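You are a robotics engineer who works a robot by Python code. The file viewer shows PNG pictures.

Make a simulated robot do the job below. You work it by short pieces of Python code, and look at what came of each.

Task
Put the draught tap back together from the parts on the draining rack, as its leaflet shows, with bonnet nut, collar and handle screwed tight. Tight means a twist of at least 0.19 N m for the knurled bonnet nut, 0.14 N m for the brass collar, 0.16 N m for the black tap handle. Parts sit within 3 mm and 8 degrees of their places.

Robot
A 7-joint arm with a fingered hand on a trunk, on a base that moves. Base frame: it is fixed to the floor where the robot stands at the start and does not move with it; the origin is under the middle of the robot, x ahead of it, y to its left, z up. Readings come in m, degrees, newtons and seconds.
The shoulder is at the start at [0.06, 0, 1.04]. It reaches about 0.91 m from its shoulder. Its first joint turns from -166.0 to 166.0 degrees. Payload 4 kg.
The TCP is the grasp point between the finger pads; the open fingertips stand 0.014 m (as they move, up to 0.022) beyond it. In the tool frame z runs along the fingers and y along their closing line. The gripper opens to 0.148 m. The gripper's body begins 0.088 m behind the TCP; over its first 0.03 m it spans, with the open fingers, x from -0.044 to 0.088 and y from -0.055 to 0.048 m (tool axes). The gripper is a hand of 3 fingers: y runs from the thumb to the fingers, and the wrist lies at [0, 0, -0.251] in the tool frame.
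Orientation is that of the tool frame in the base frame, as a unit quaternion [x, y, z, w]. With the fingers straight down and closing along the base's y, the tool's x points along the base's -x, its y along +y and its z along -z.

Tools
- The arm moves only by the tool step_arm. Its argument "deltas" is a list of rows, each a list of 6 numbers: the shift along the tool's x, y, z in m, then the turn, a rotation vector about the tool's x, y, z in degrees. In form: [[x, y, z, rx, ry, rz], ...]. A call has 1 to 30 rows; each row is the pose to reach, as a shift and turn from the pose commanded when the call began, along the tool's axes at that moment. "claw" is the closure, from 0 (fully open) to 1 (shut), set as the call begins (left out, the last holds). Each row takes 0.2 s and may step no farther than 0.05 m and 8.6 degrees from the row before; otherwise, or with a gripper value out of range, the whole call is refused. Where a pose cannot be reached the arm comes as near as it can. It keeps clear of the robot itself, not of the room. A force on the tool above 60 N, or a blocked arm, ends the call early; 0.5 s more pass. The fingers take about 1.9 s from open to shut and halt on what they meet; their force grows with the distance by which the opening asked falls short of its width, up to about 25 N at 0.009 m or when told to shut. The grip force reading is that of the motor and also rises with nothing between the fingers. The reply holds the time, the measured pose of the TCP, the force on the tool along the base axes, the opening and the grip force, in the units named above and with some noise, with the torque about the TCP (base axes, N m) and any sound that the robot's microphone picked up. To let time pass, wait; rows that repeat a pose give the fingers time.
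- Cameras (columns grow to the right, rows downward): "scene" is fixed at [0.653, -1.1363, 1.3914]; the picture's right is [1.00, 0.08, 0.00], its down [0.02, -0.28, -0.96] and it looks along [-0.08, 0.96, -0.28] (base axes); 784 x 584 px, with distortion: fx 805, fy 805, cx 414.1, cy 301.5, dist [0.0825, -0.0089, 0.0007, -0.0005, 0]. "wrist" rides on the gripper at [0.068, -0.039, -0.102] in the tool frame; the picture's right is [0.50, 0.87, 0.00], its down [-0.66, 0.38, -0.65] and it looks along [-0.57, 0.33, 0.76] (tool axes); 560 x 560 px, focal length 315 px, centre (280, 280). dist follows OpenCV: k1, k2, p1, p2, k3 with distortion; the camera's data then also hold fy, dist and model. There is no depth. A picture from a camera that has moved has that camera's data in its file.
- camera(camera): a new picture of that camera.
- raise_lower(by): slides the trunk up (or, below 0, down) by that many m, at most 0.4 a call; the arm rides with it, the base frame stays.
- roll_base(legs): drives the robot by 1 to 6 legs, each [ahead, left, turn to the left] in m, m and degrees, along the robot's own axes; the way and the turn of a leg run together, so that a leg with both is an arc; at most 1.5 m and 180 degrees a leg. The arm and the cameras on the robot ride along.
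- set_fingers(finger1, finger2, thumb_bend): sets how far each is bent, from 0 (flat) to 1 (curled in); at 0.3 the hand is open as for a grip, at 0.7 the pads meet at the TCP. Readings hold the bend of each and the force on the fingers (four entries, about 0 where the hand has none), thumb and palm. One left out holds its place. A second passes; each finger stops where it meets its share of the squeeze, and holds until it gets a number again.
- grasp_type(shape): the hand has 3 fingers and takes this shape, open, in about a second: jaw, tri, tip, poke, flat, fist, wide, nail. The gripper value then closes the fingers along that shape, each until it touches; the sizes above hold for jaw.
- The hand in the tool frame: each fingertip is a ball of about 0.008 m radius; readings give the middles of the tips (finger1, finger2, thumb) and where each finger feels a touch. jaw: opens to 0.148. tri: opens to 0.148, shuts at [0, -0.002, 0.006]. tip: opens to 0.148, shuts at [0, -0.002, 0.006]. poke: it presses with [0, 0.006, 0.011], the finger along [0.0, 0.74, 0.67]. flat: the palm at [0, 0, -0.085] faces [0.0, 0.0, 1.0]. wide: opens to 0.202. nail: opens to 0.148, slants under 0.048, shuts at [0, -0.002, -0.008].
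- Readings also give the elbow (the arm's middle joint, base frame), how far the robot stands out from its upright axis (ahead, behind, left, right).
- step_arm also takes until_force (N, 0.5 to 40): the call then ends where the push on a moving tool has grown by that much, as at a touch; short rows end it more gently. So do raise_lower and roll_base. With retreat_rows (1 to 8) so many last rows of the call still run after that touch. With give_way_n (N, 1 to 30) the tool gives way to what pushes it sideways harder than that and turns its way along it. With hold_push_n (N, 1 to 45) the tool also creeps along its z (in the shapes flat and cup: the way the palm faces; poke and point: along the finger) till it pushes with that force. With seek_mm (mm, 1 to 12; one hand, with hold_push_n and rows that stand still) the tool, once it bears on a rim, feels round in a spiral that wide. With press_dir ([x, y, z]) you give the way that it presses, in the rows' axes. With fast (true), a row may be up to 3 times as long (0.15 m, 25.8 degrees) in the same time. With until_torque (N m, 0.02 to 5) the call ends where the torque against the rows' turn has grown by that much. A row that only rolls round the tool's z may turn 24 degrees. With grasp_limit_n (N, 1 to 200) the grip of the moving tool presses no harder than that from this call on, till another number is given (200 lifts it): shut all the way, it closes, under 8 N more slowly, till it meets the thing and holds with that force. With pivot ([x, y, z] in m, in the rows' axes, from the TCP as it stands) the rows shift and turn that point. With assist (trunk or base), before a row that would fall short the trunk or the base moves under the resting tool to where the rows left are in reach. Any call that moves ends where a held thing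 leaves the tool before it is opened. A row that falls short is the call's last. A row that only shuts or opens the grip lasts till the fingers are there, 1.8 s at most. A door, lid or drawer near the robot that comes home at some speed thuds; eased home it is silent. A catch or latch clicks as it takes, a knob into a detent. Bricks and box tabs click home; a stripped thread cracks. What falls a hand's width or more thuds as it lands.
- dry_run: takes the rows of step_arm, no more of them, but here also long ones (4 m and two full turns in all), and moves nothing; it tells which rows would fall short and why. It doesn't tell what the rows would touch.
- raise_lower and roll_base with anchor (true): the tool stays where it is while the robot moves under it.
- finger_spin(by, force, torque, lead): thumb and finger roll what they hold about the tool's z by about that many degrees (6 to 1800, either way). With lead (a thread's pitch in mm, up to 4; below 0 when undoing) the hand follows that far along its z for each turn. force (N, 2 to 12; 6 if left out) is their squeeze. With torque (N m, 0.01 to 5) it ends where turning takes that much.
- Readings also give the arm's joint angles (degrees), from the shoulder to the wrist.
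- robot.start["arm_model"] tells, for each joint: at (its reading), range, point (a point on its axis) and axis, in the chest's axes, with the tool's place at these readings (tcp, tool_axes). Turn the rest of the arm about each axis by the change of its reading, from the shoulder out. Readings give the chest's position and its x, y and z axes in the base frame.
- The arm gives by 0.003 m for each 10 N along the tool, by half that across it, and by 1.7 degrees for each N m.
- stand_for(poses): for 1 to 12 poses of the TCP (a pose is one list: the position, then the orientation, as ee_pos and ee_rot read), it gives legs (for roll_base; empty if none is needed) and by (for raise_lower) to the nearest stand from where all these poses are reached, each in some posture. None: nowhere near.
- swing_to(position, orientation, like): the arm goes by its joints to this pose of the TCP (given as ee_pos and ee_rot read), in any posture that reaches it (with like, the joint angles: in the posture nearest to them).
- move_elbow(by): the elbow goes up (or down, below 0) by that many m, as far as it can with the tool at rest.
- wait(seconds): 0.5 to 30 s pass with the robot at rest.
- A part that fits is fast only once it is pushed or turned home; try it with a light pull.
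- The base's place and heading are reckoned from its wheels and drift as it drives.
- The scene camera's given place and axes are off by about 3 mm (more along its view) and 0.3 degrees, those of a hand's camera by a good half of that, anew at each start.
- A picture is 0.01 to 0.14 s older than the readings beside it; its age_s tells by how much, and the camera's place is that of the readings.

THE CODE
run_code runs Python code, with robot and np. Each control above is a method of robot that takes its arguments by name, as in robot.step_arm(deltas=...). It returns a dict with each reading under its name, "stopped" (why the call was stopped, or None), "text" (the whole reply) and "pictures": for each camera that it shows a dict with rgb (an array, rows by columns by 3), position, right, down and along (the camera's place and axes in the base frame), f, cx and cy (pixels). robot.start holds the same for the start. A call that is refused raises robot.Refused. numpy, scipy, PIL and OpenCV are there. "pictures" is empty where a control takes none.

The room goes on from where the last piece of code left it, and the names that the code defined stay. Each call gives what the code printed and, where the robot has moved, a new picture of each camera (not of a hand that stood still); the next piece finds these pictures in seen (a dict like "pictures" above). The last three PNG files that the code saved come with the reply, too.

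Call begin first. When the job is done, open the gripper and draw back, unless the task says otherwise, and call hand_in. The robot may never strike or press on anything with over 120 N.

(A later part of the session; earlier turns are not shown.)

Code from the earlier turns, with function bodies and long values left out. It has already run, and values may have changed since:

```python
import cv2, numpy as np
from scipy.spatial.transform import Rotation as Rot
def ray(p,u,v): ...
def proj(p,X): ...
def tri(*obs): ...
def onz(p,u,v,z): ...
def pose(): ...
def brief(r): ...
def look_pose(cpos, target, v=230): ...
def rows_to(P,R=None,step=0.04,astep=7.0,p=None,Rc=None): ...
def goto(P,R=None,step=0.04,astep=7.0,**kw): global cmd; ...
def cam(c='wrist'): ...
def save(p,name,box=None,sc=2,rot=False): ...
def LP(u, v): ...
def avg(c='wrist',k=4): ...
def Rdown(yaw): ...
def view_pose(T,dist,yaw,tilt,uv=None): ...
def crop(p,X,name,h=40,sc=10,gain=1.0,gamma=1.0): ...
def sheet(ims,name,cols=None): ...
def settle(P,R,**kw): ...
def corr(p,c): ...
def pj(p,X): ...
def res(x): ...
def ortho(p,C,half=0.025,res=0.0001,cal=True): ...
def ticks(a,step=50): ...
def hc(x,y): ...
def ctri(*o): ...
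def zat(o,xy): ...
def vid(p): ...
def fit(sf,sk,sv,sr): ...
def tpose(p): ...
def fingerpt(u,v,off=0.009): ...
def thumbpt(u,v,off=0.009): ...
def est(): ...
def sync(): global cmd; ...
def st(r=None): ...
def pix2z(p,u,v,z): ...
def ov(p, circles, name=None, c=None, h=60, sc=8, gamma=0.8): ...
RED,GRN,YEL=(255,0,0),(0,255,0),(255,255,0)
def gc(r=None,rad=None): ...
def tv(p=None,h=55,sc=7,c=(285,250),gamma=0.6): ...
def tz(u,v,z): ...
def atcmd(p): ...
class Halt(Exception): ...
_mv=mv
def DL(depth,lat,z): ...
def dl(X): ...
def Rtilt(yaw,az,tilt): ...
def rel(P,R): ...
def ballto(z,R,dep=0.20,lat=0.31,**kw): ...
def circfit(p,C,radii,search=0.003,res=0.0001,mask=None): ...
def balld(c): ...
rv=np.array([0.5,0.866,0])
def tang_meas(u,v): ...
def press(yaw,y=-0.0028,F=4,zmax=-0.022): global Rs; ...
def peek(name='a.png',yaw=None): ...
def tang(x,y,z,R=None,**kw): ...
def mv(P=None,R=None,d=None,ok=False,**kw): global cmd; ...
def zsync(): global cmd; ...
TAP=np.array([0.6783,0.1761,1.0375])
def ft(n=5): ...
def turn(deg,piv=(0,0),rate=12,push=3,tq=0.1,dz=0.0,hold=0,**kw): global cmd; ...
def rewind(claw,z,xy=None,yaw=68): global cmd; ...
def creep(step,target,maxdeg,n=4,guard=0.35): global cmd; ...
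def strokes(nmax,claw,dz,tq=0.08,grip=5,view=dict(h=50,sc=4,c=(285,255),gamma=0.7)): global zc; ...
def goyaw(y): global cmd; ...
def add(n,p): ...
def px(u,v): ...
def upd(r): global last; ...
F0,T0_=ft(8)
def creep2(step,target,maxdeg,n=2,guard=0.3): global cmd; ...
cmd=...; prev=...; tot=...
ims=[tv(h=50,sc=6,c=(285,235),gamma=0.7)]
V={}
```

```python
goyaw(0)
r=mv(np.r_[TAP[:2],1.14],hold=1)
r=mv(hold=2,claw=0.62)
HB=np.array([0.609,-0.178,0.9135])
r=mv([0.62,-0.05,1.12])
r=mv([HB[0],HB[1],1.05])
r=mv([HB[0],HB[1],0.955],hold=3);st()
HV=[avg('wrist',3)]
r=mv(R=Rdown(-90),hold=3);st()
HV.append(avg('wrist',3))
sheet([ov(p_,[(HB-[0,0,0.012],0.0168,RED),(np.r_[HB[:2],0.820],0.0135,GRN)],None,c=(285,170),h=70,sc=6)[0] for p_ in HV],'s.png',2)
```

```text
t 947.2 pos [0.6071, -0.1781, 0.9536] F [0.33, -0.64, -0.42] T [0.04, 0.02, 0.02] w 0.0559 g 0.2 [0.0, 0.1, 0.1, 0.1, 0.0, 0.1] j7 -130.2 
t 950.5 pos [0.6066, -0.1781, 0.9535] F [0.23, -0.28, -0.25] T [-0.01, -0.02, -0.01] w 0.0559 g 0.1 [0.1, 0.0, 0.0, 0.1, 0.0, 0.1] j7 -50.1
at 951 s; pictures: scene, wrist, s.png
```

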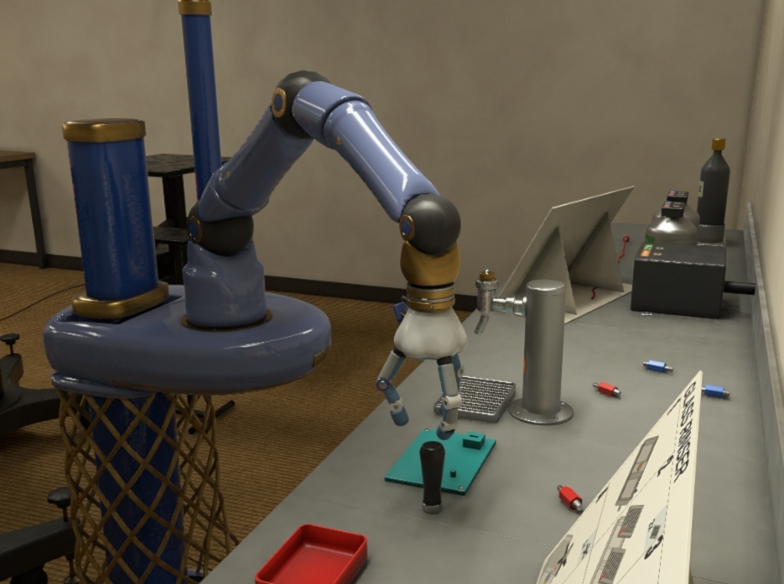

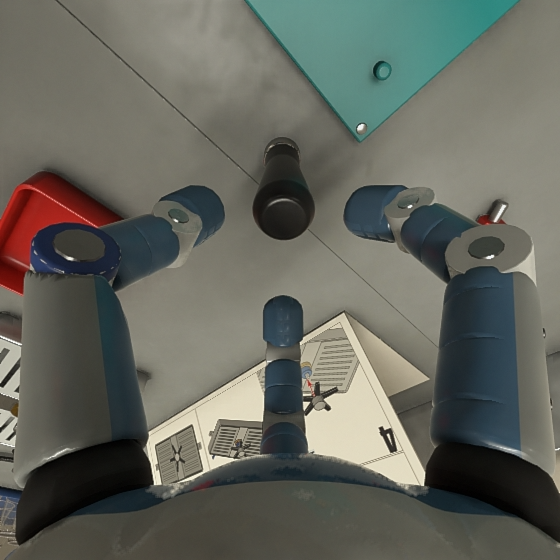

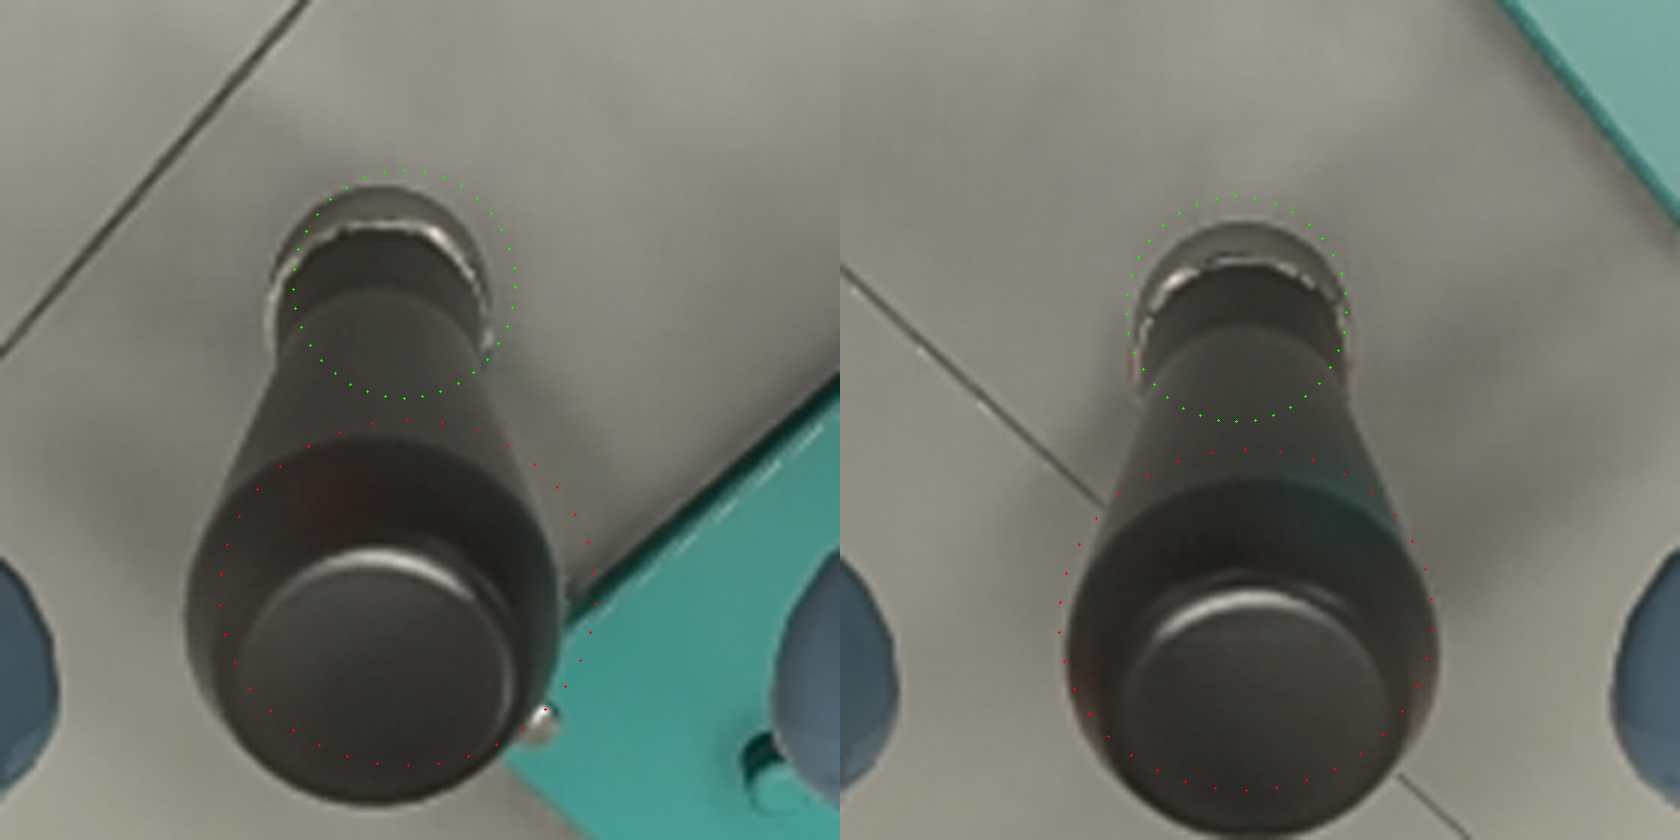

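```python
off=Rdown(0).apply(np.array(rv)*(-0.0040))+Rdown(-90).apply(np.array(rv)*(-0.0004))
print(rv,off)
HC=cmd[0][:2]+off[:2];print(HC)
r=mv(np.r_[HC,0.94],hold=1)
r=mv(np.r_[HC,0.90],hold=3,until_force=3);st()
a=avg('wrist',2)
r=mv(R=Rdown(0),hold=3);st()
b=avg('wrist',2)
sheet([tv(p_,80,5,(285,230),0.6) for p_ in (a,b)],'s.png',2)
```

```text
[0.5   0.866 0.   ] [ 0.0017 -0.0037  0.    ]
[ 0.6107 -0.1817]
t 953.6 pos [0.6096, -0.1814, 0.8989] F [-0.02, -0.13, -0.06] T [0.02, 0.0, 0.0] w 0.0559 g 0.0 [0.0, 0.0, 0.0, 0.1, 0.1, 0.0] j7 -50.7 
t 956.9 pos [0.6107, -0.1801, 0.8986] F [0.0, 0.02, 0.39] T [-0.03, 0.0, 0.0] w 0.0559 g 0.0 [0.0, 0.0, 0.0, 0.0, 0.0, 0.0] j7 -129.0
at 957 s; pictures: scene, wrist, s.png
```

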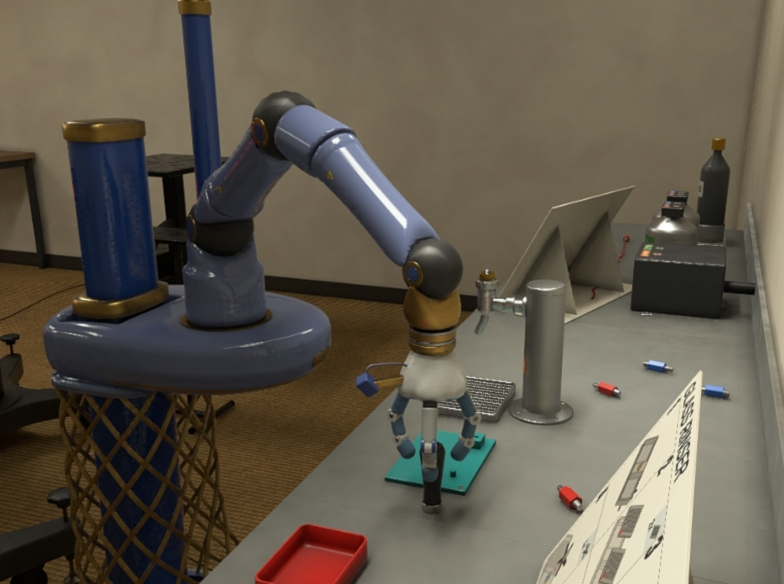

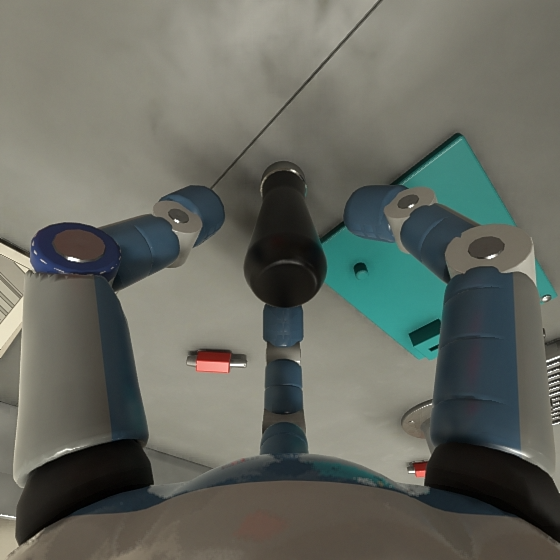

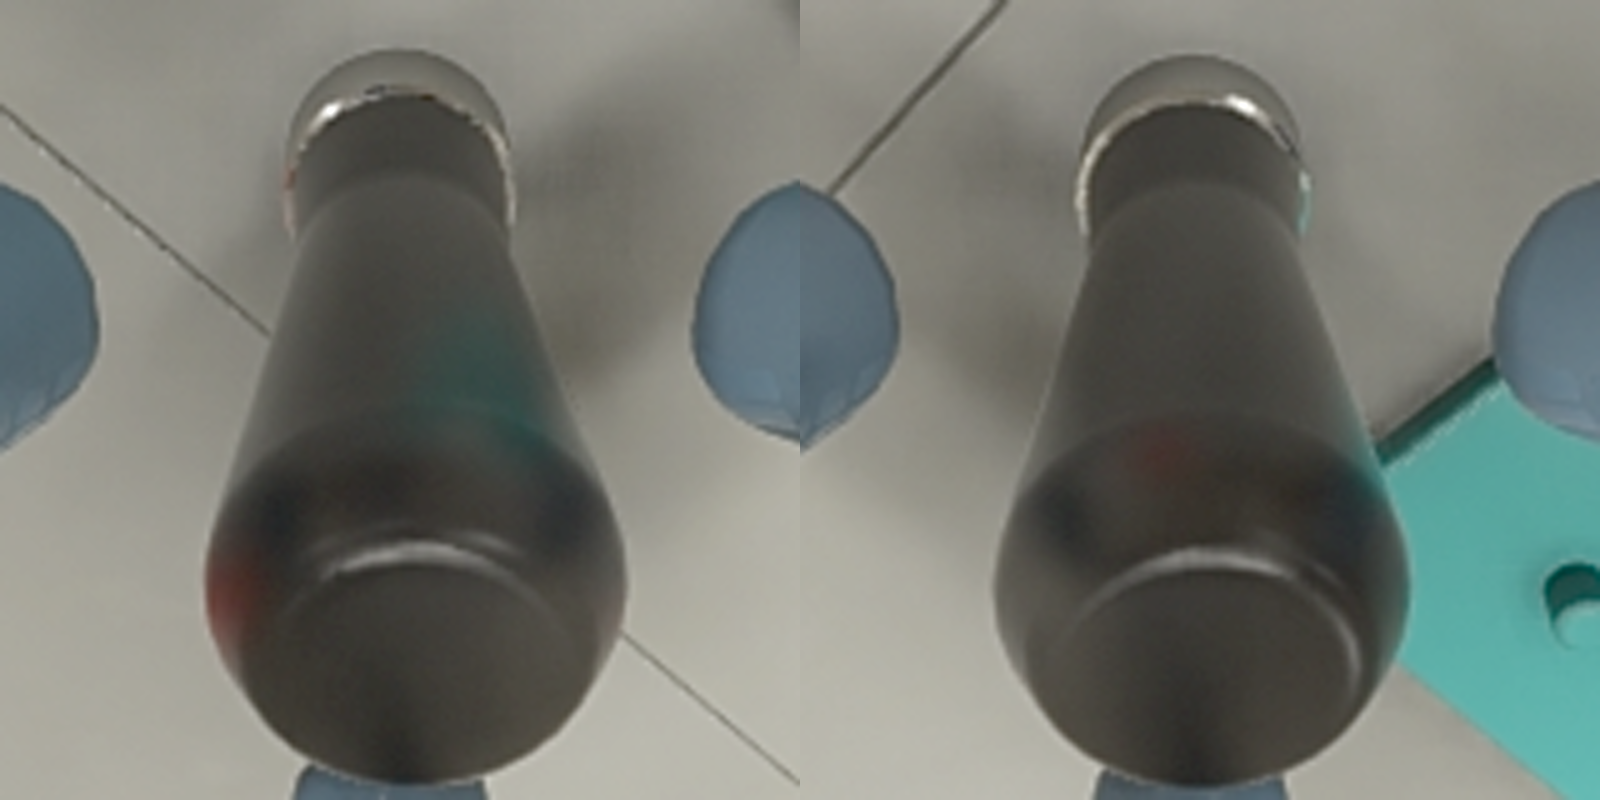

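```python
off=Rdown(-90).apply(np.array(rv)*0.0007)
r=mv(np.r_[HC+off[:2],0.896],hold=2,claw=0.72,grasp_limit_n=2);st()
a=avg('wrist',2)
r=mv(hold=8,claw=1.0,grasp_limit_n=2);st();print(gc(),r.get('touch'))
b=avg('wrist',2)
r=mv(hold=5,claw=1.0,grasp_limit_n=8);st();print(gc(),r.get('touch'))
c=avg('wrist',2)
sheet([tv(p_,80,4,(285,235),0.6) for p_ in (a,b,c)],'s.png',3)
```

```text
t 958.0 pos [0.6101, -0.1802, 0.8948] F [0.03, -0.01, 0.17] T [-0.01, 0.03, 0.02] w 0.0433 g 1.6 [0.1, 0.0, 0.1, 0.0, 0.0, 0.0] j7 -128.9 
t 960.5 pos [0.6101, -0.1802, 0.8946] F [-0.05, -0.03, 0.01] T [0.01, 0.0, 0.0] w 0.0287 g 2.2 [2.0, 2.0, 0.0, 0.0, 1.9, 0.0] j7 -128.9 
(array([-0.    ,  0.0008,  0.0062]), np.float64(0.022024136746861746)) [[0.013, 0.0081, 0.0054], [-0.0143, 0.0073, 0.0048], [-0.0009, -0.0145, 0.0052]]
t 961.8 pos [0.6101, -0.1803, 0.8946] F [-0.08, 0.34, 0.13] T [0.06, 0.03, 0.0] w 0.0279 g 7.7 [6.3, 6.5, 0.0, 0.0, 6.5, 0.1] j7 -128.9 
(array([-0.0006,  0.0012,  0.0054]), np.float64(0.021160293504153844)) [[0.0131, 0.0075, 0.0044], [-0.0141, 0.0082, 0.005], [-0.0017, -0.015, 0.005]]
at 962 s; pictures: scene, wrist, s.png
```

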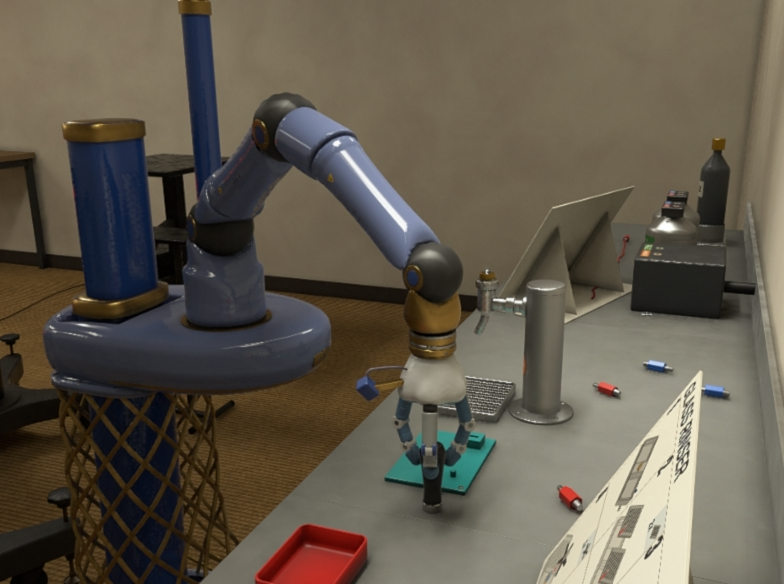

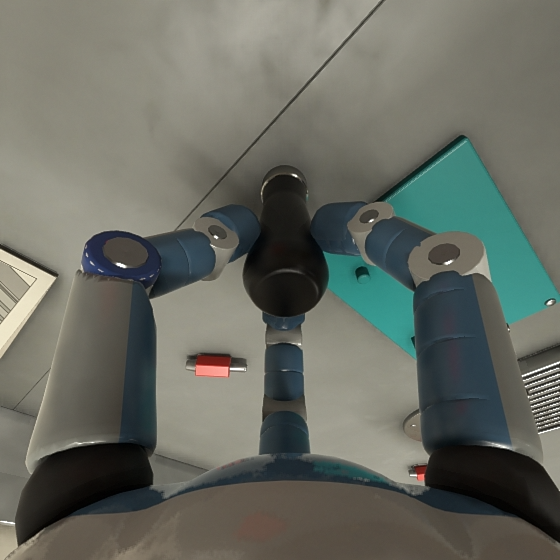

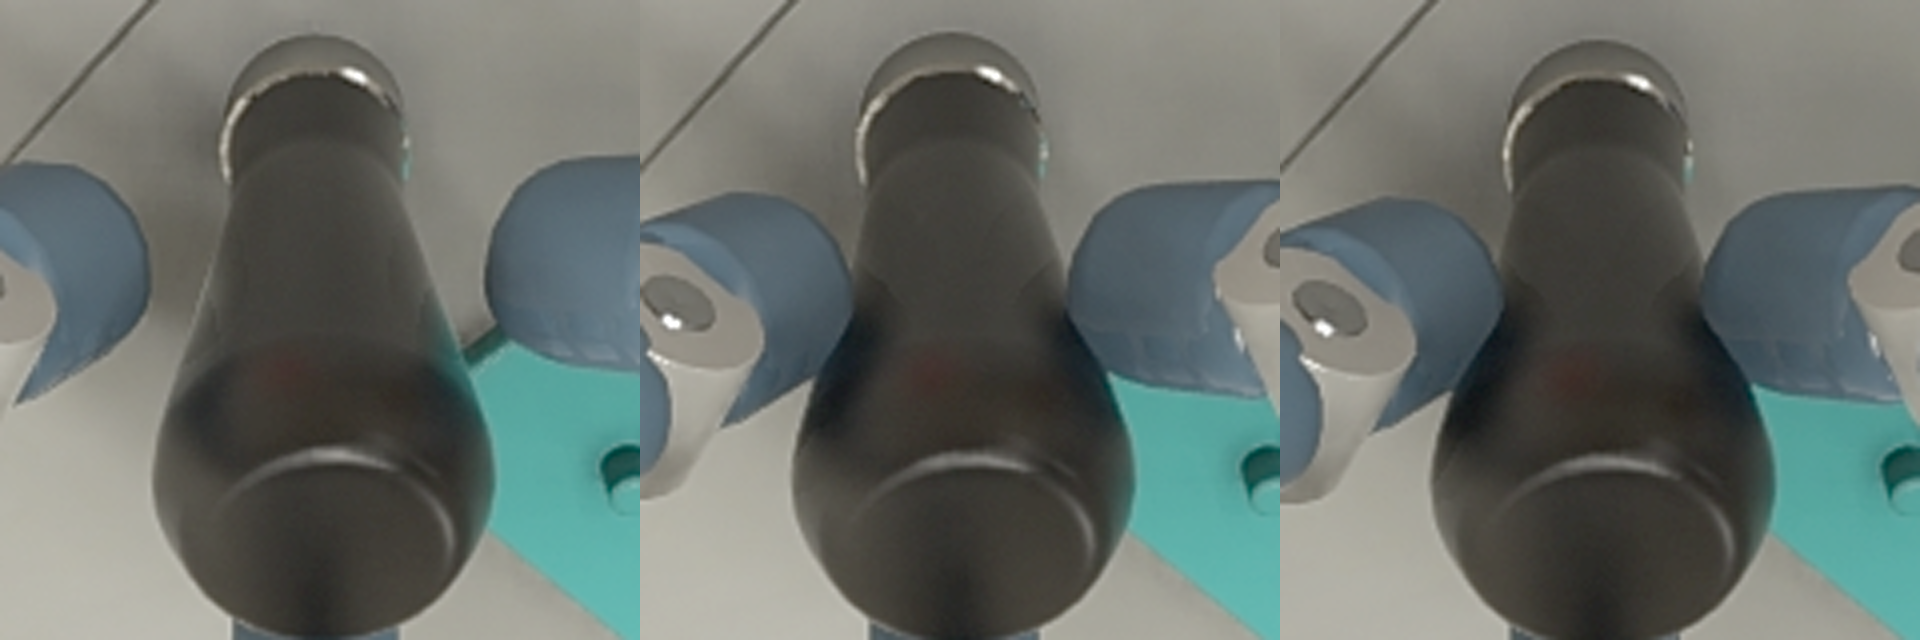

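```python
r=mv(d=[0,0,0.03],step=0.008,hold=2);st();print(gc())
a=avg('wrist',2)
r=mv([0.61,-0.18,1.10],step=0.03)
r=mv([0.62,-0.08,1.18],step=0.03)
r=mv([0.6788,0.1775,1.18],Rdown(10),step=0.03,hold=2);st()
goyaw(45);st();print(gc())
b=avg('wrist',2)
r=mv([0.6788,0.1775,1.150],step=0.01,hold=3);st()
c=avg('wrist',3);S=avg('scene',4)
sheet([tv(p_,80,4,(285,200),0.6) for p_ in (a,c)]+[tv(S,40,8,(487,262),0.7)],'s.png',3)
```

```text
t 963.1 pos [0.6111, -0.1814, 0.924] F [-0.03, 0.39, -1.0] T [0.02, -0.01, -0.01] w 0.0279 g 8.2 [6.4, 6.6, 0.0, 0.0, 6.4, 0.1] j7 -129.1 
(array([-0.0006,  0.0012,  0.0054]), np.float64(0.021160293504153844))
t 968.8 pos [0.6785, 0.176, 1.1796] F [0.21, 0.1, -0.78] T [0.03, 0.0, 0.02] w 0.0275 g 8.2 [6.3, 6.7, 0.0, 0.1, 6.4, 0.0] j7 -99.1 
t 970.4 pos [0.6782, 0.176, 1.1801] F [-0.14, -0.12, -0.96] T [-0.02, 0.0, -0.02] w 0.0271 g 8.0 [6.8, 6.6, 0.0, 0.0, 6.3, 0.0] j7 -132.5 
(array([-0.0007,  0.001 ,  0.0056]), np.float64(0.0208880433510791))
t 971.9 pos [0.6792, 0.1784, 1.1508] F [-0.15, 0.16, -0.87] T [-0.01, 0.03, -0.01] w 0.027 g 8.1 [6.1, 7.1, 0.0, 0.1, 6.7, 0.0] j7 -132.2
at 972 s; pictures: scene, wrist, s.png
```

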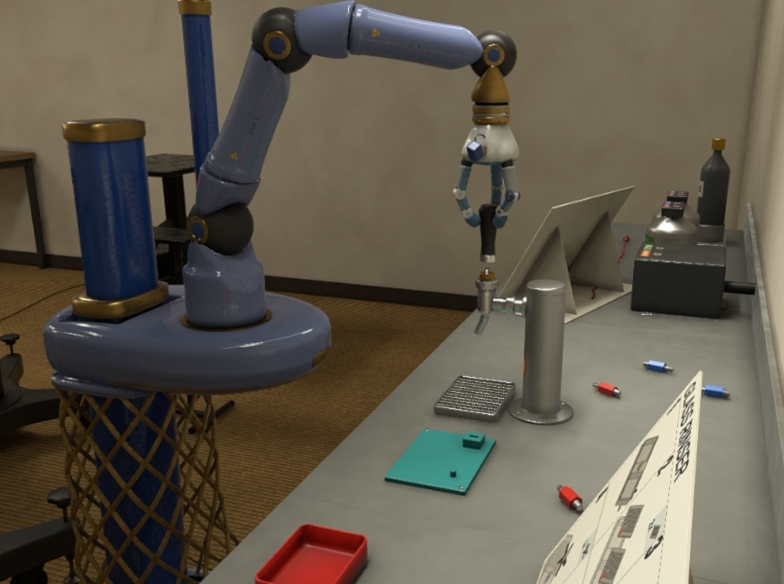

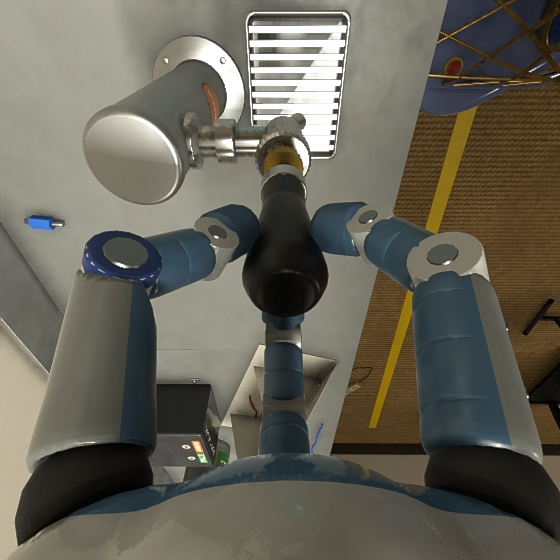

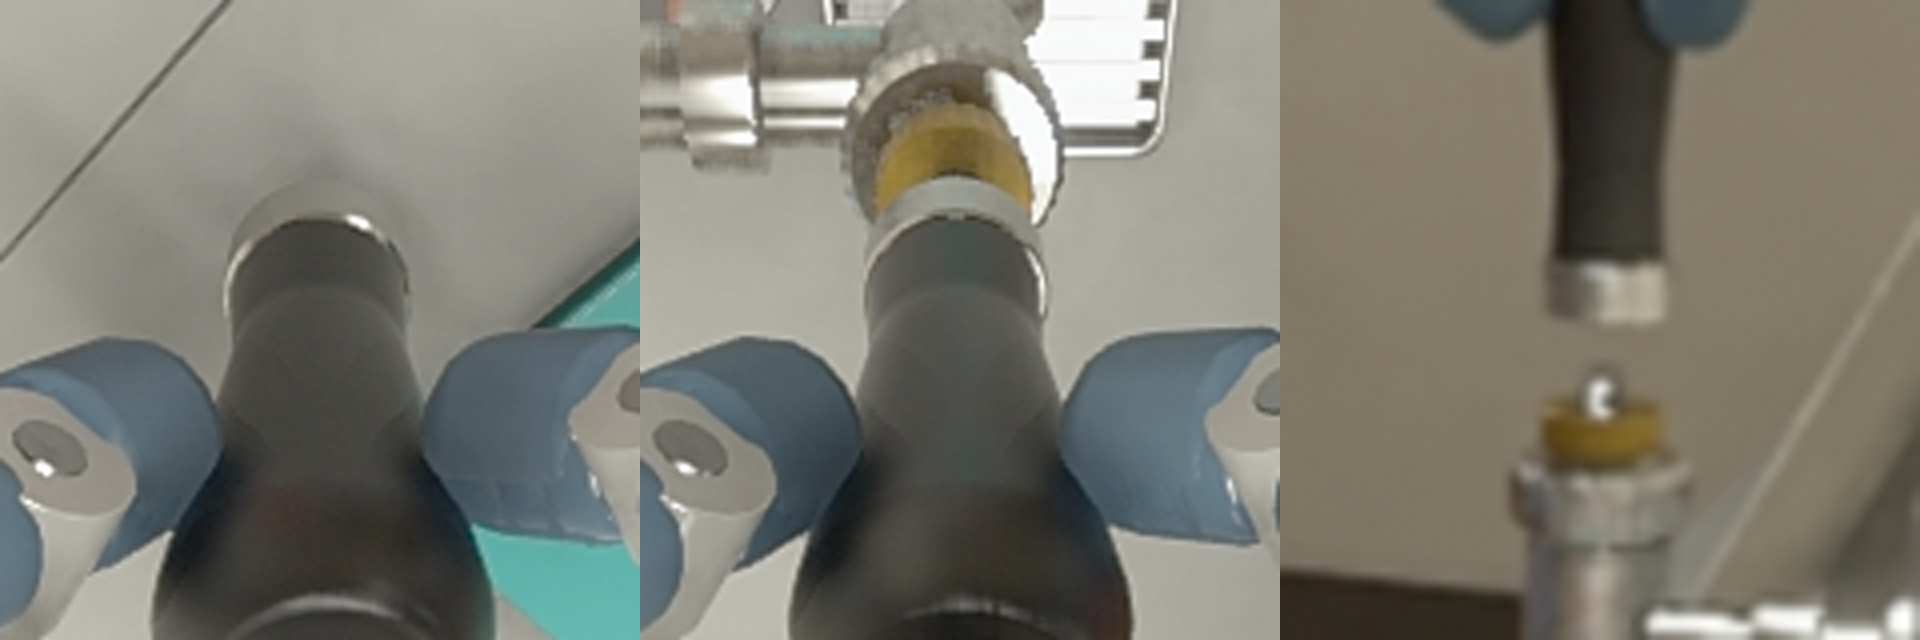

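```python
r=mv([0.6788,0.1775,1.143],step=0.01,hold=2);st()
ims=[]
for y in (-45,-135,45):
    goyaw(y);st()
    ims.append(tv(avg('wrist',3),36,9,(285,172),0.7))
    ims.append(tv(avg('scene',4),24,13,(487,268),0.7))
sheet(ims[0::2]+ims[1::2],'s.png',3)
```

```text
t 972.6 pos [0.679, 0.1778, 1.143] F [-0.27, 0.19, -0.89] T [-0.01, 0.0, -0.02] w 0.027 g 7.7 [6.0, 7.1, 0.0, 0.0, 6.6, 0.1] j7 -132.0 
t 974.8 pos [0.6798, 0.178, 1.1429] F [0.16, 0.09, -0.71] T [0.0, 0.02, 0.02] w 0.027 g 7.7 [6.3, 7.1, 0.0, 0.0, 6.4, 0.1] j7 -46.5 
t 976.9 pos [0.6802, 0.178, 1.1428] F [0.12, 0.09, -0.75] T [-0.02, -0.02, 0.03] w 0.027 g 8.3 [6.4, 7.1, 0.0, 0.0, 6.3, 0.0] j7 40.0 
t 980.2 pos [0.6797, 0.1777, 1.143] F [0.02, 0.16, -0.71] T [0.0, 0.0, -0.02] w 0.0279 g 8.0 [6.0, 7.8, 0.0, 0.1, 6.6, 0.1] j7 -132.6
at 980 s; pictures: scene, wrist, s.png
```

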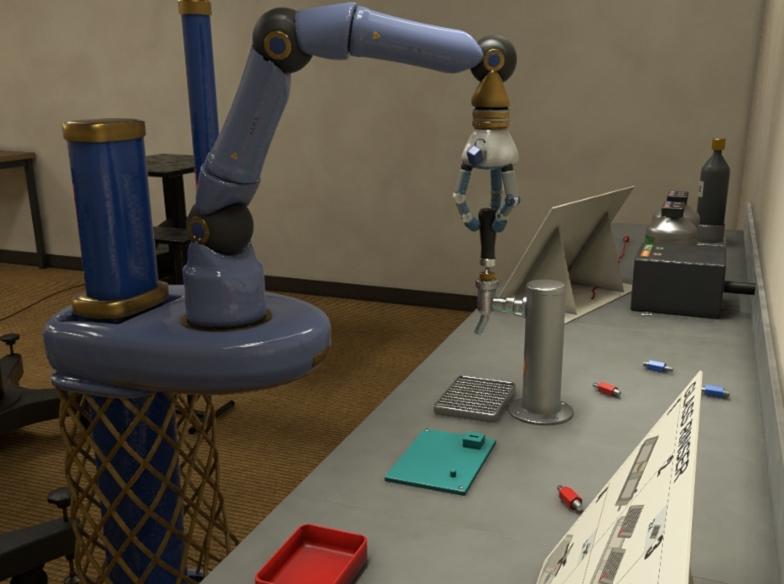

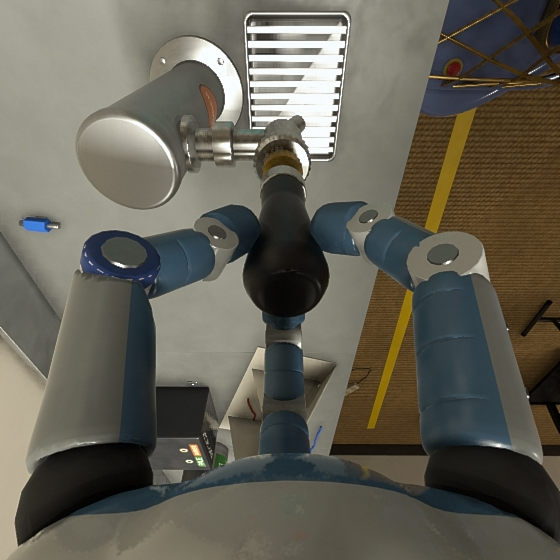

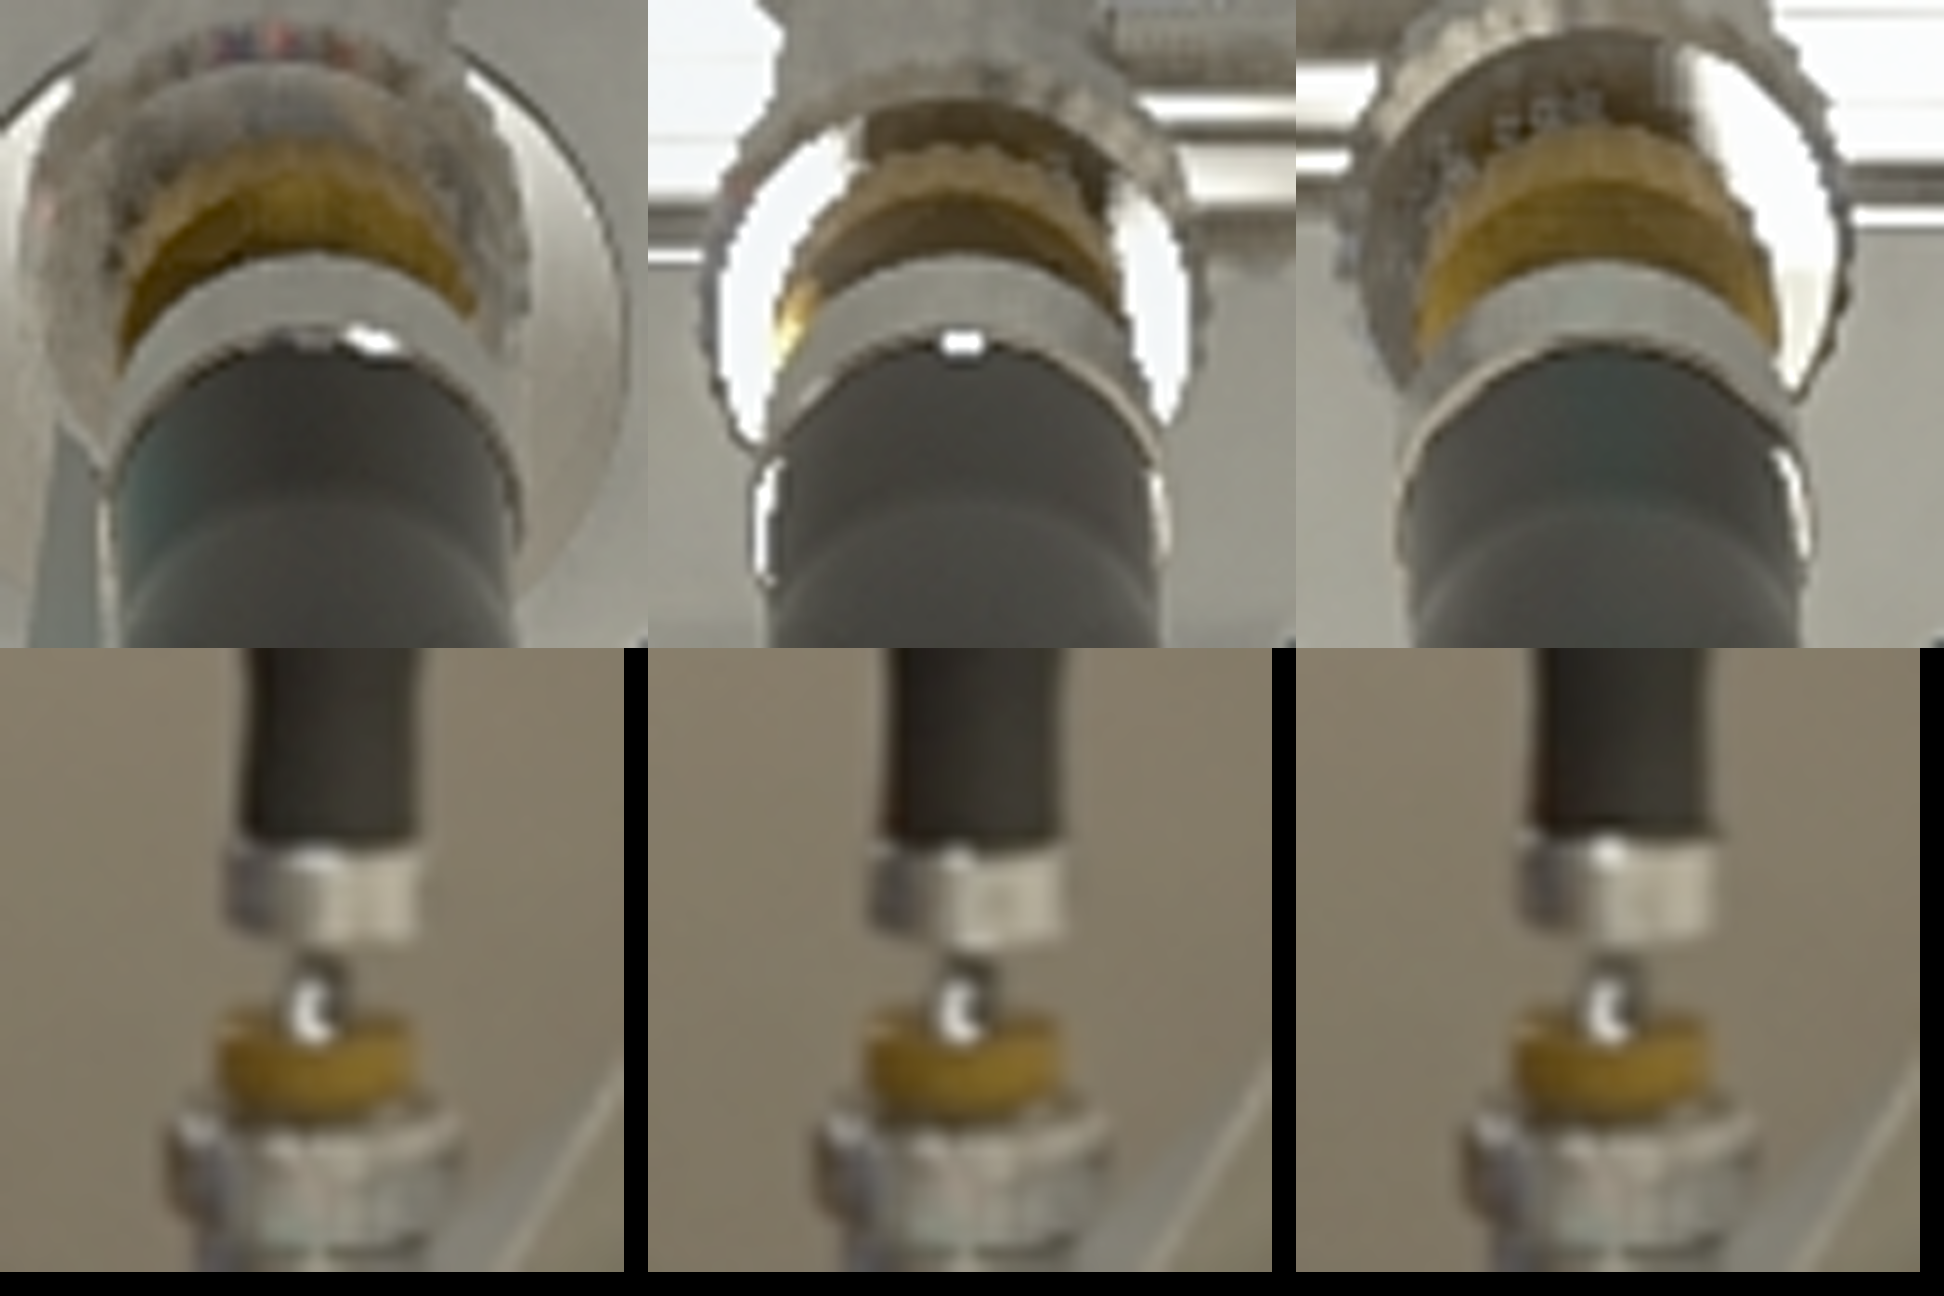

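```python
goyaw(68)
r=mv([0.6788,0.1770,1.143],hold=2);st()
F0,T0_=ft(4);print(F0,T0_)
r=mv([0.6788,0.1770,1.130],step=0.001,until_force=2,ok=True);st();print(cmd[0],ft(3))
ims=[tv(avg('wrist',3),36,9,(285,172),0.7),tv(avg('scene',4),24,13,(487,268),0.7)]
sheet(ims,'s.png',2)
```

```text
t 982.5 pos [0.6778, 0.1765, 1.1426] F [-0.1, 0.09, -0.5] T [0.0, 0.0, -0.01] w 0.0279 g 8.2 [6.1, 7.9, 0.1, 0.0, 6.6, 0.1] j7 -154.2 
[ 0.1275 -0.07   -0.96  ] [ 0.0125 -0.01    0.0025]
STOP stopped in row 10: the force on the tool changed by as much as was asked; the commanded pose now lies on the row's line, as far along as the tool got
t 987.1 pos [0.6781, 0.1757, 1.1347] F [1.2, -0.3, 0.0] T [0.01, 0.0, -0.01] w 0.0284 g 8.0 [7.0, 7.8, 0.1, 0.0, 6.6, 0.0] j7 -154.1 
[0.6788 0.177  1.1356] (array([ 0.02  , -0.1333,  0.79  ]), array([-0.0533, -0.0267,  0.02  ]))
at 989 s; pictures: scene, wrist, s.png
```

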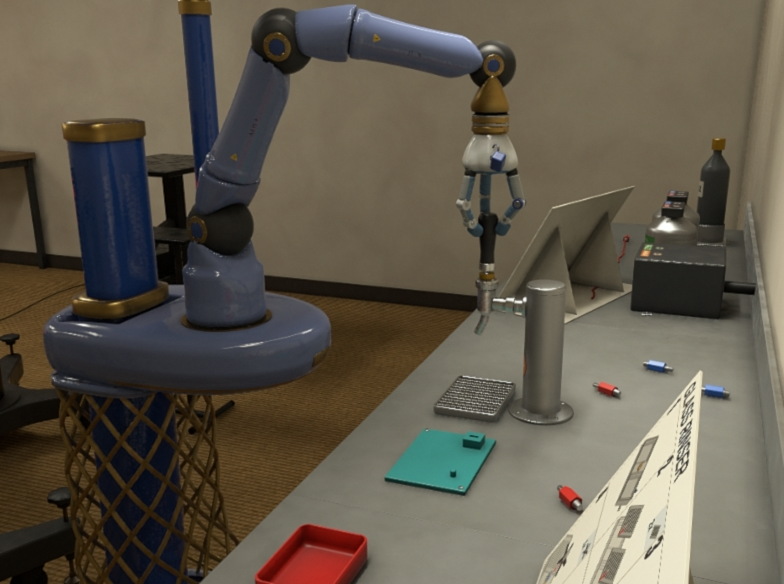

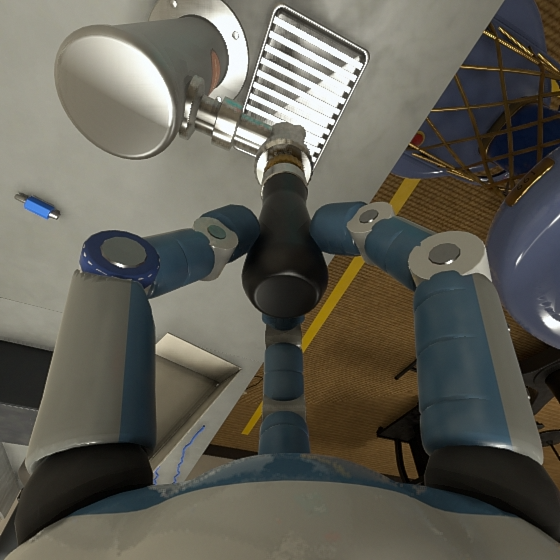

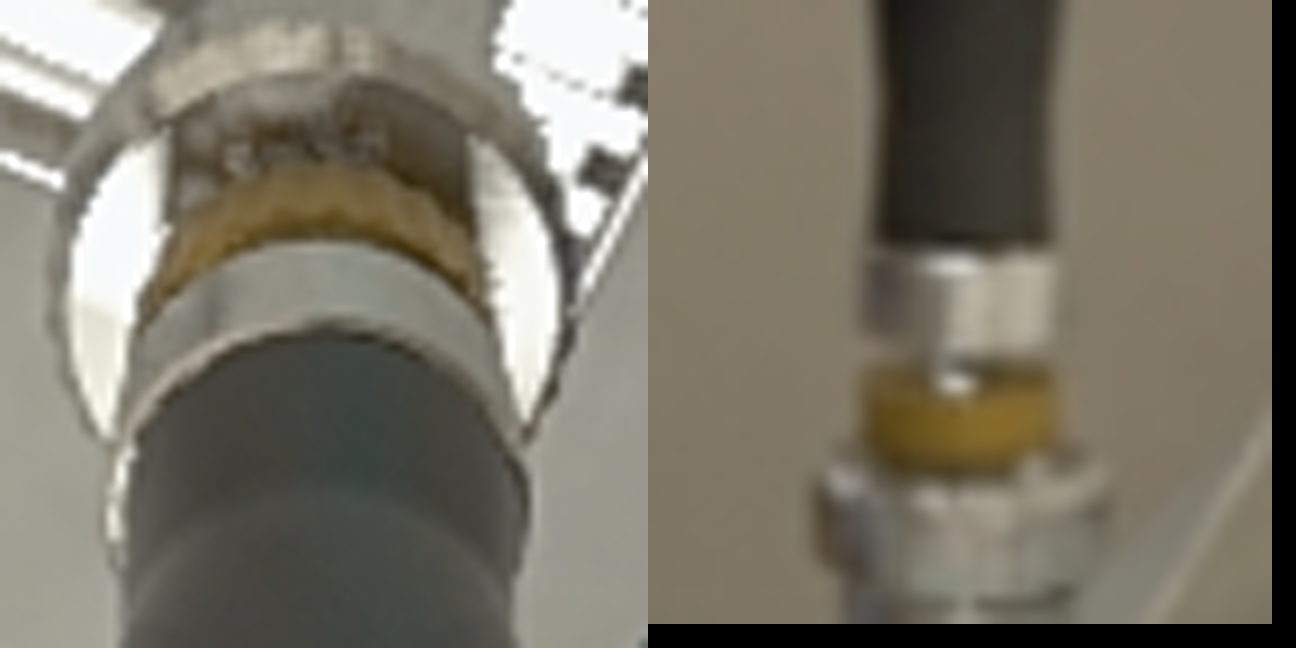

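```python
def two(): return [tv(avg('wrist',2),36,7,(285,172),0.7),tv(avg('scene',4),24,10,(487,268),0.7)]
ims=[]
r=turn(150,(0,0),rate=10,push=2.5,tq=0.09,hold=2);ims+=two()
if not r['stopped']:
    r=turn(150,(0,0),rate=10,push=2.5,tq=0.09,hold=2);ims+=two()
print(ft(4),cmd[0])
sheet(ims,'s.png',4)
```

```text
turned 150.0 z 1.1348 dxy [-0.2  0.8] t 992.2 pos [0.6782, 0.1778, 1.1345] F [-0.18, -0.37, 1.57] T [-0.02, -0.02, 0.02] w 0.0293 g 8.1 [5.9, 8.2, 0.0, 0.1, 6.8, 0.0] j7 -11.2 
turned 150.0 z 1.1336 dxy [0.5 0.5] t 995.8 pos [0.6786, 0.1778, 1.133] F [-0.08, -0.66, 1.26] T [0.0, -0.01, 0.02] w 0.0293 g 8.2 [6.4, 8.1, 0.1, 0.0, 6.8, 0.0] j7 132.8 
(array([-0.0675, -0.3125,  1.215 ]), array([-0.0075,  0.0125,  0.0375])) [0.6788 0.177  1.1336]
at 998 s; pictures: scene, wrist
```

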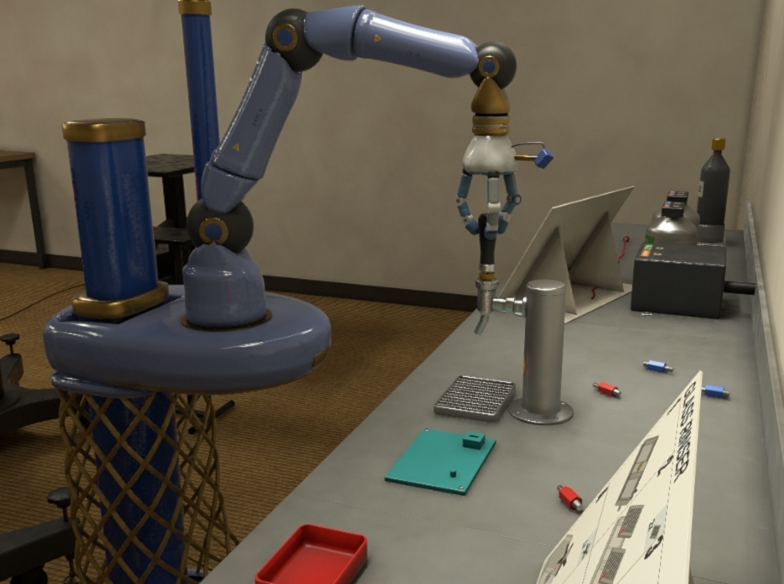

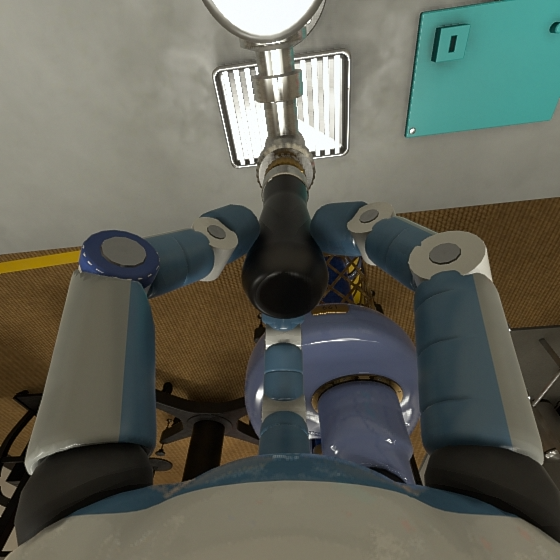

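```python
z0=cmd[0][2]
for dz in (0.001,0.001,0.001,0.0007):
    r=mv(d=[0,0,dz],hold=2,until_force=4,ok=True);F,T=ft(2);print(round(cmd[0][2],4),F.round(2),T.round(3))
    if F[2]<-2.5: break
ims+=two()
sheet(ims,'s.png',2)
```

```text
1.1346 [ 0.08 -0.62  0.94] [ 0.015 -0.02   0.015]
1.1356 [ 0.04 -0.52 -1.42] [ 0.005 -0.02   0.03 ]
1.1366 [ 0.11 -0.23 -3.21] [-0.025  0.005  0.01 ]
at 1003 s; pictures: scene, wrist, s.png
```

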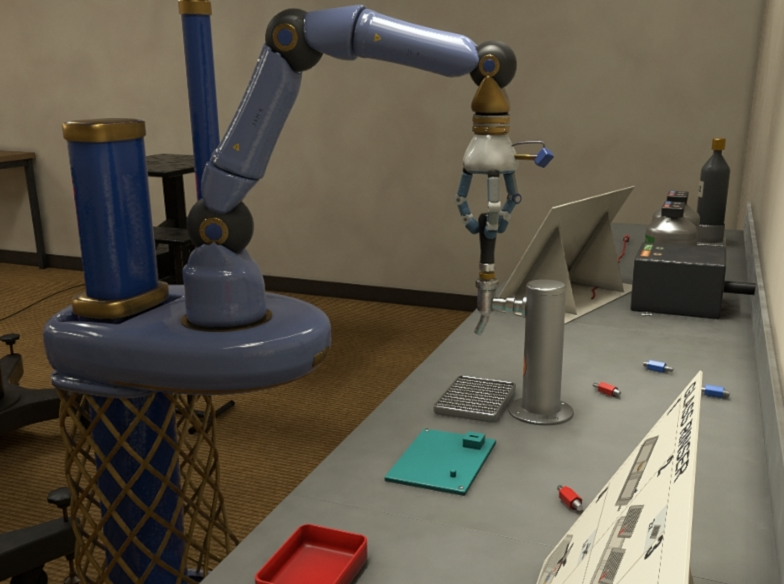

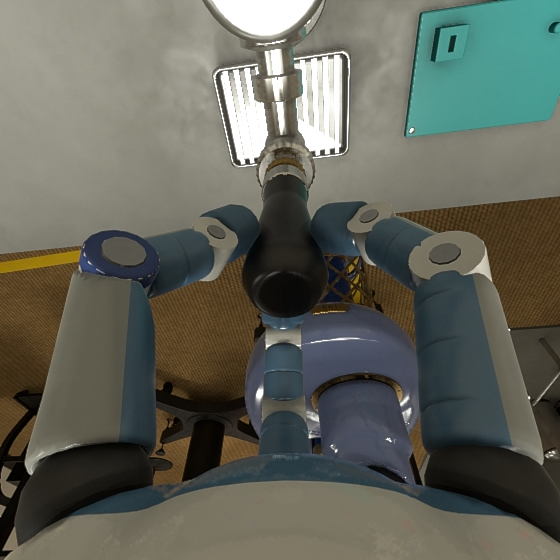

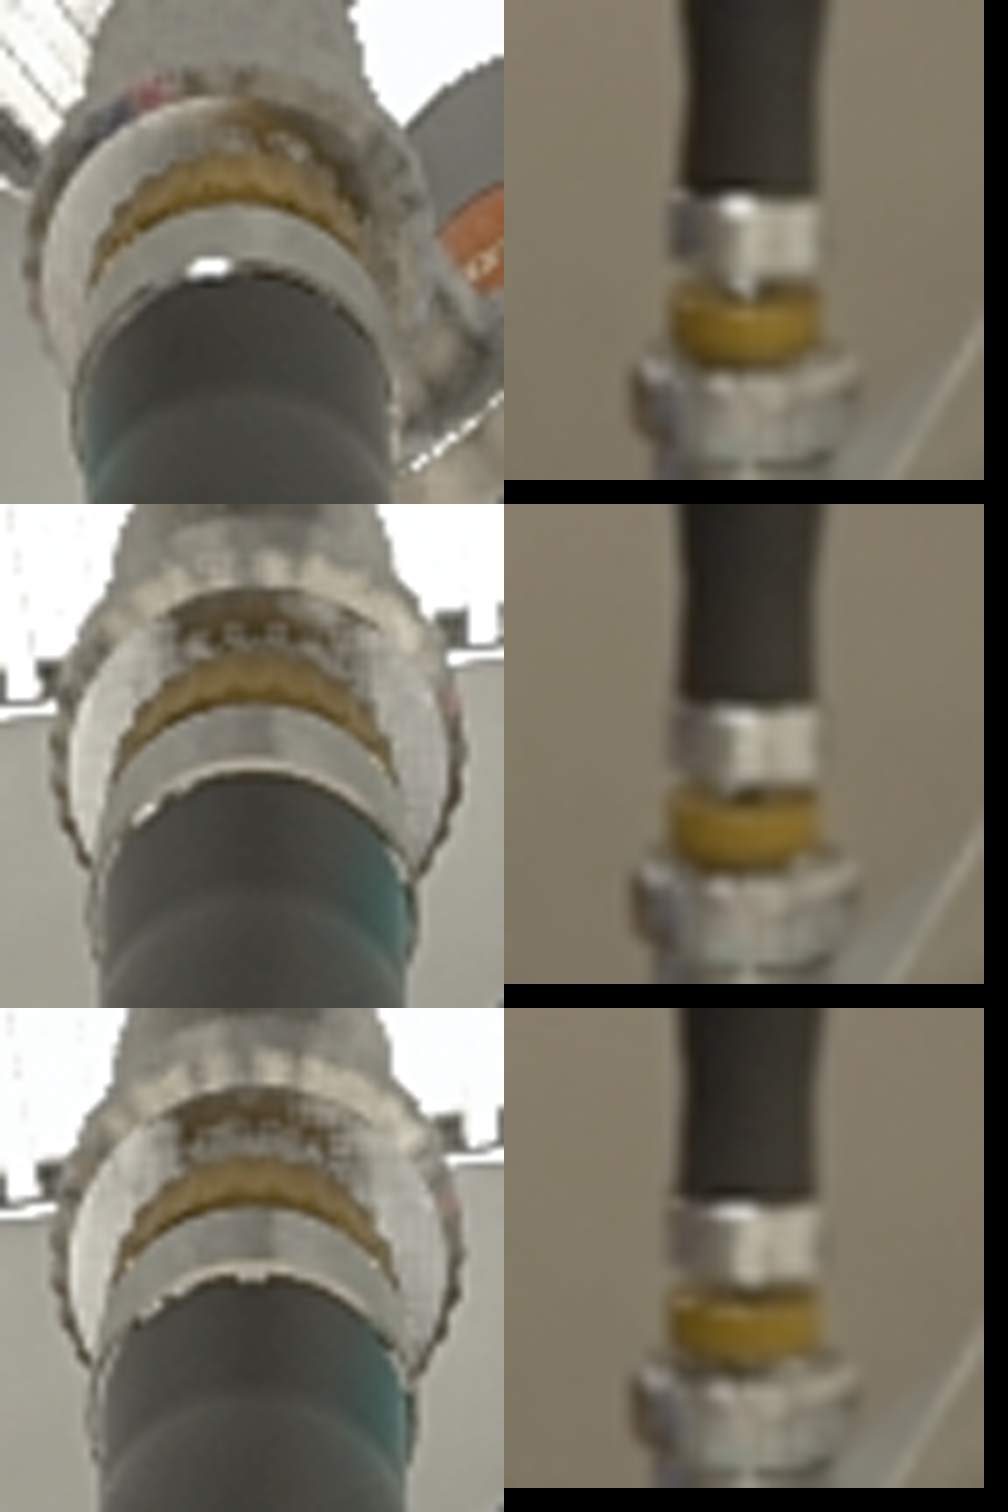

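```python
r=mv(d=[0,0,-0.0016],hold=2);print(ft(2))
r=_mv(hold=4,claw=0.60);st()
ims=[tv(avg('wrist',2),80,4,(285,235),0.6),tv(avg('scene',4),50,6,(487,250),0.7)]
sheet(ims,'s.png',2)
```

```text
(array([ 0.07, -0.1 , -0.9 ]), array([-0.035, -0.01 ,  0.02 ]))
t 1007.1 pos [0.6804, 0.177, 1.1349] F [0.1, -0.09, 0.15] T [0.04, 0.03, 0.0] w 0.0585 g 0.0 [0.0, 0.0, 0.0, 0.0, 0.0, 0.0] j7 132.7
at 1007 s; pictures: scene, wrist, s.png
```

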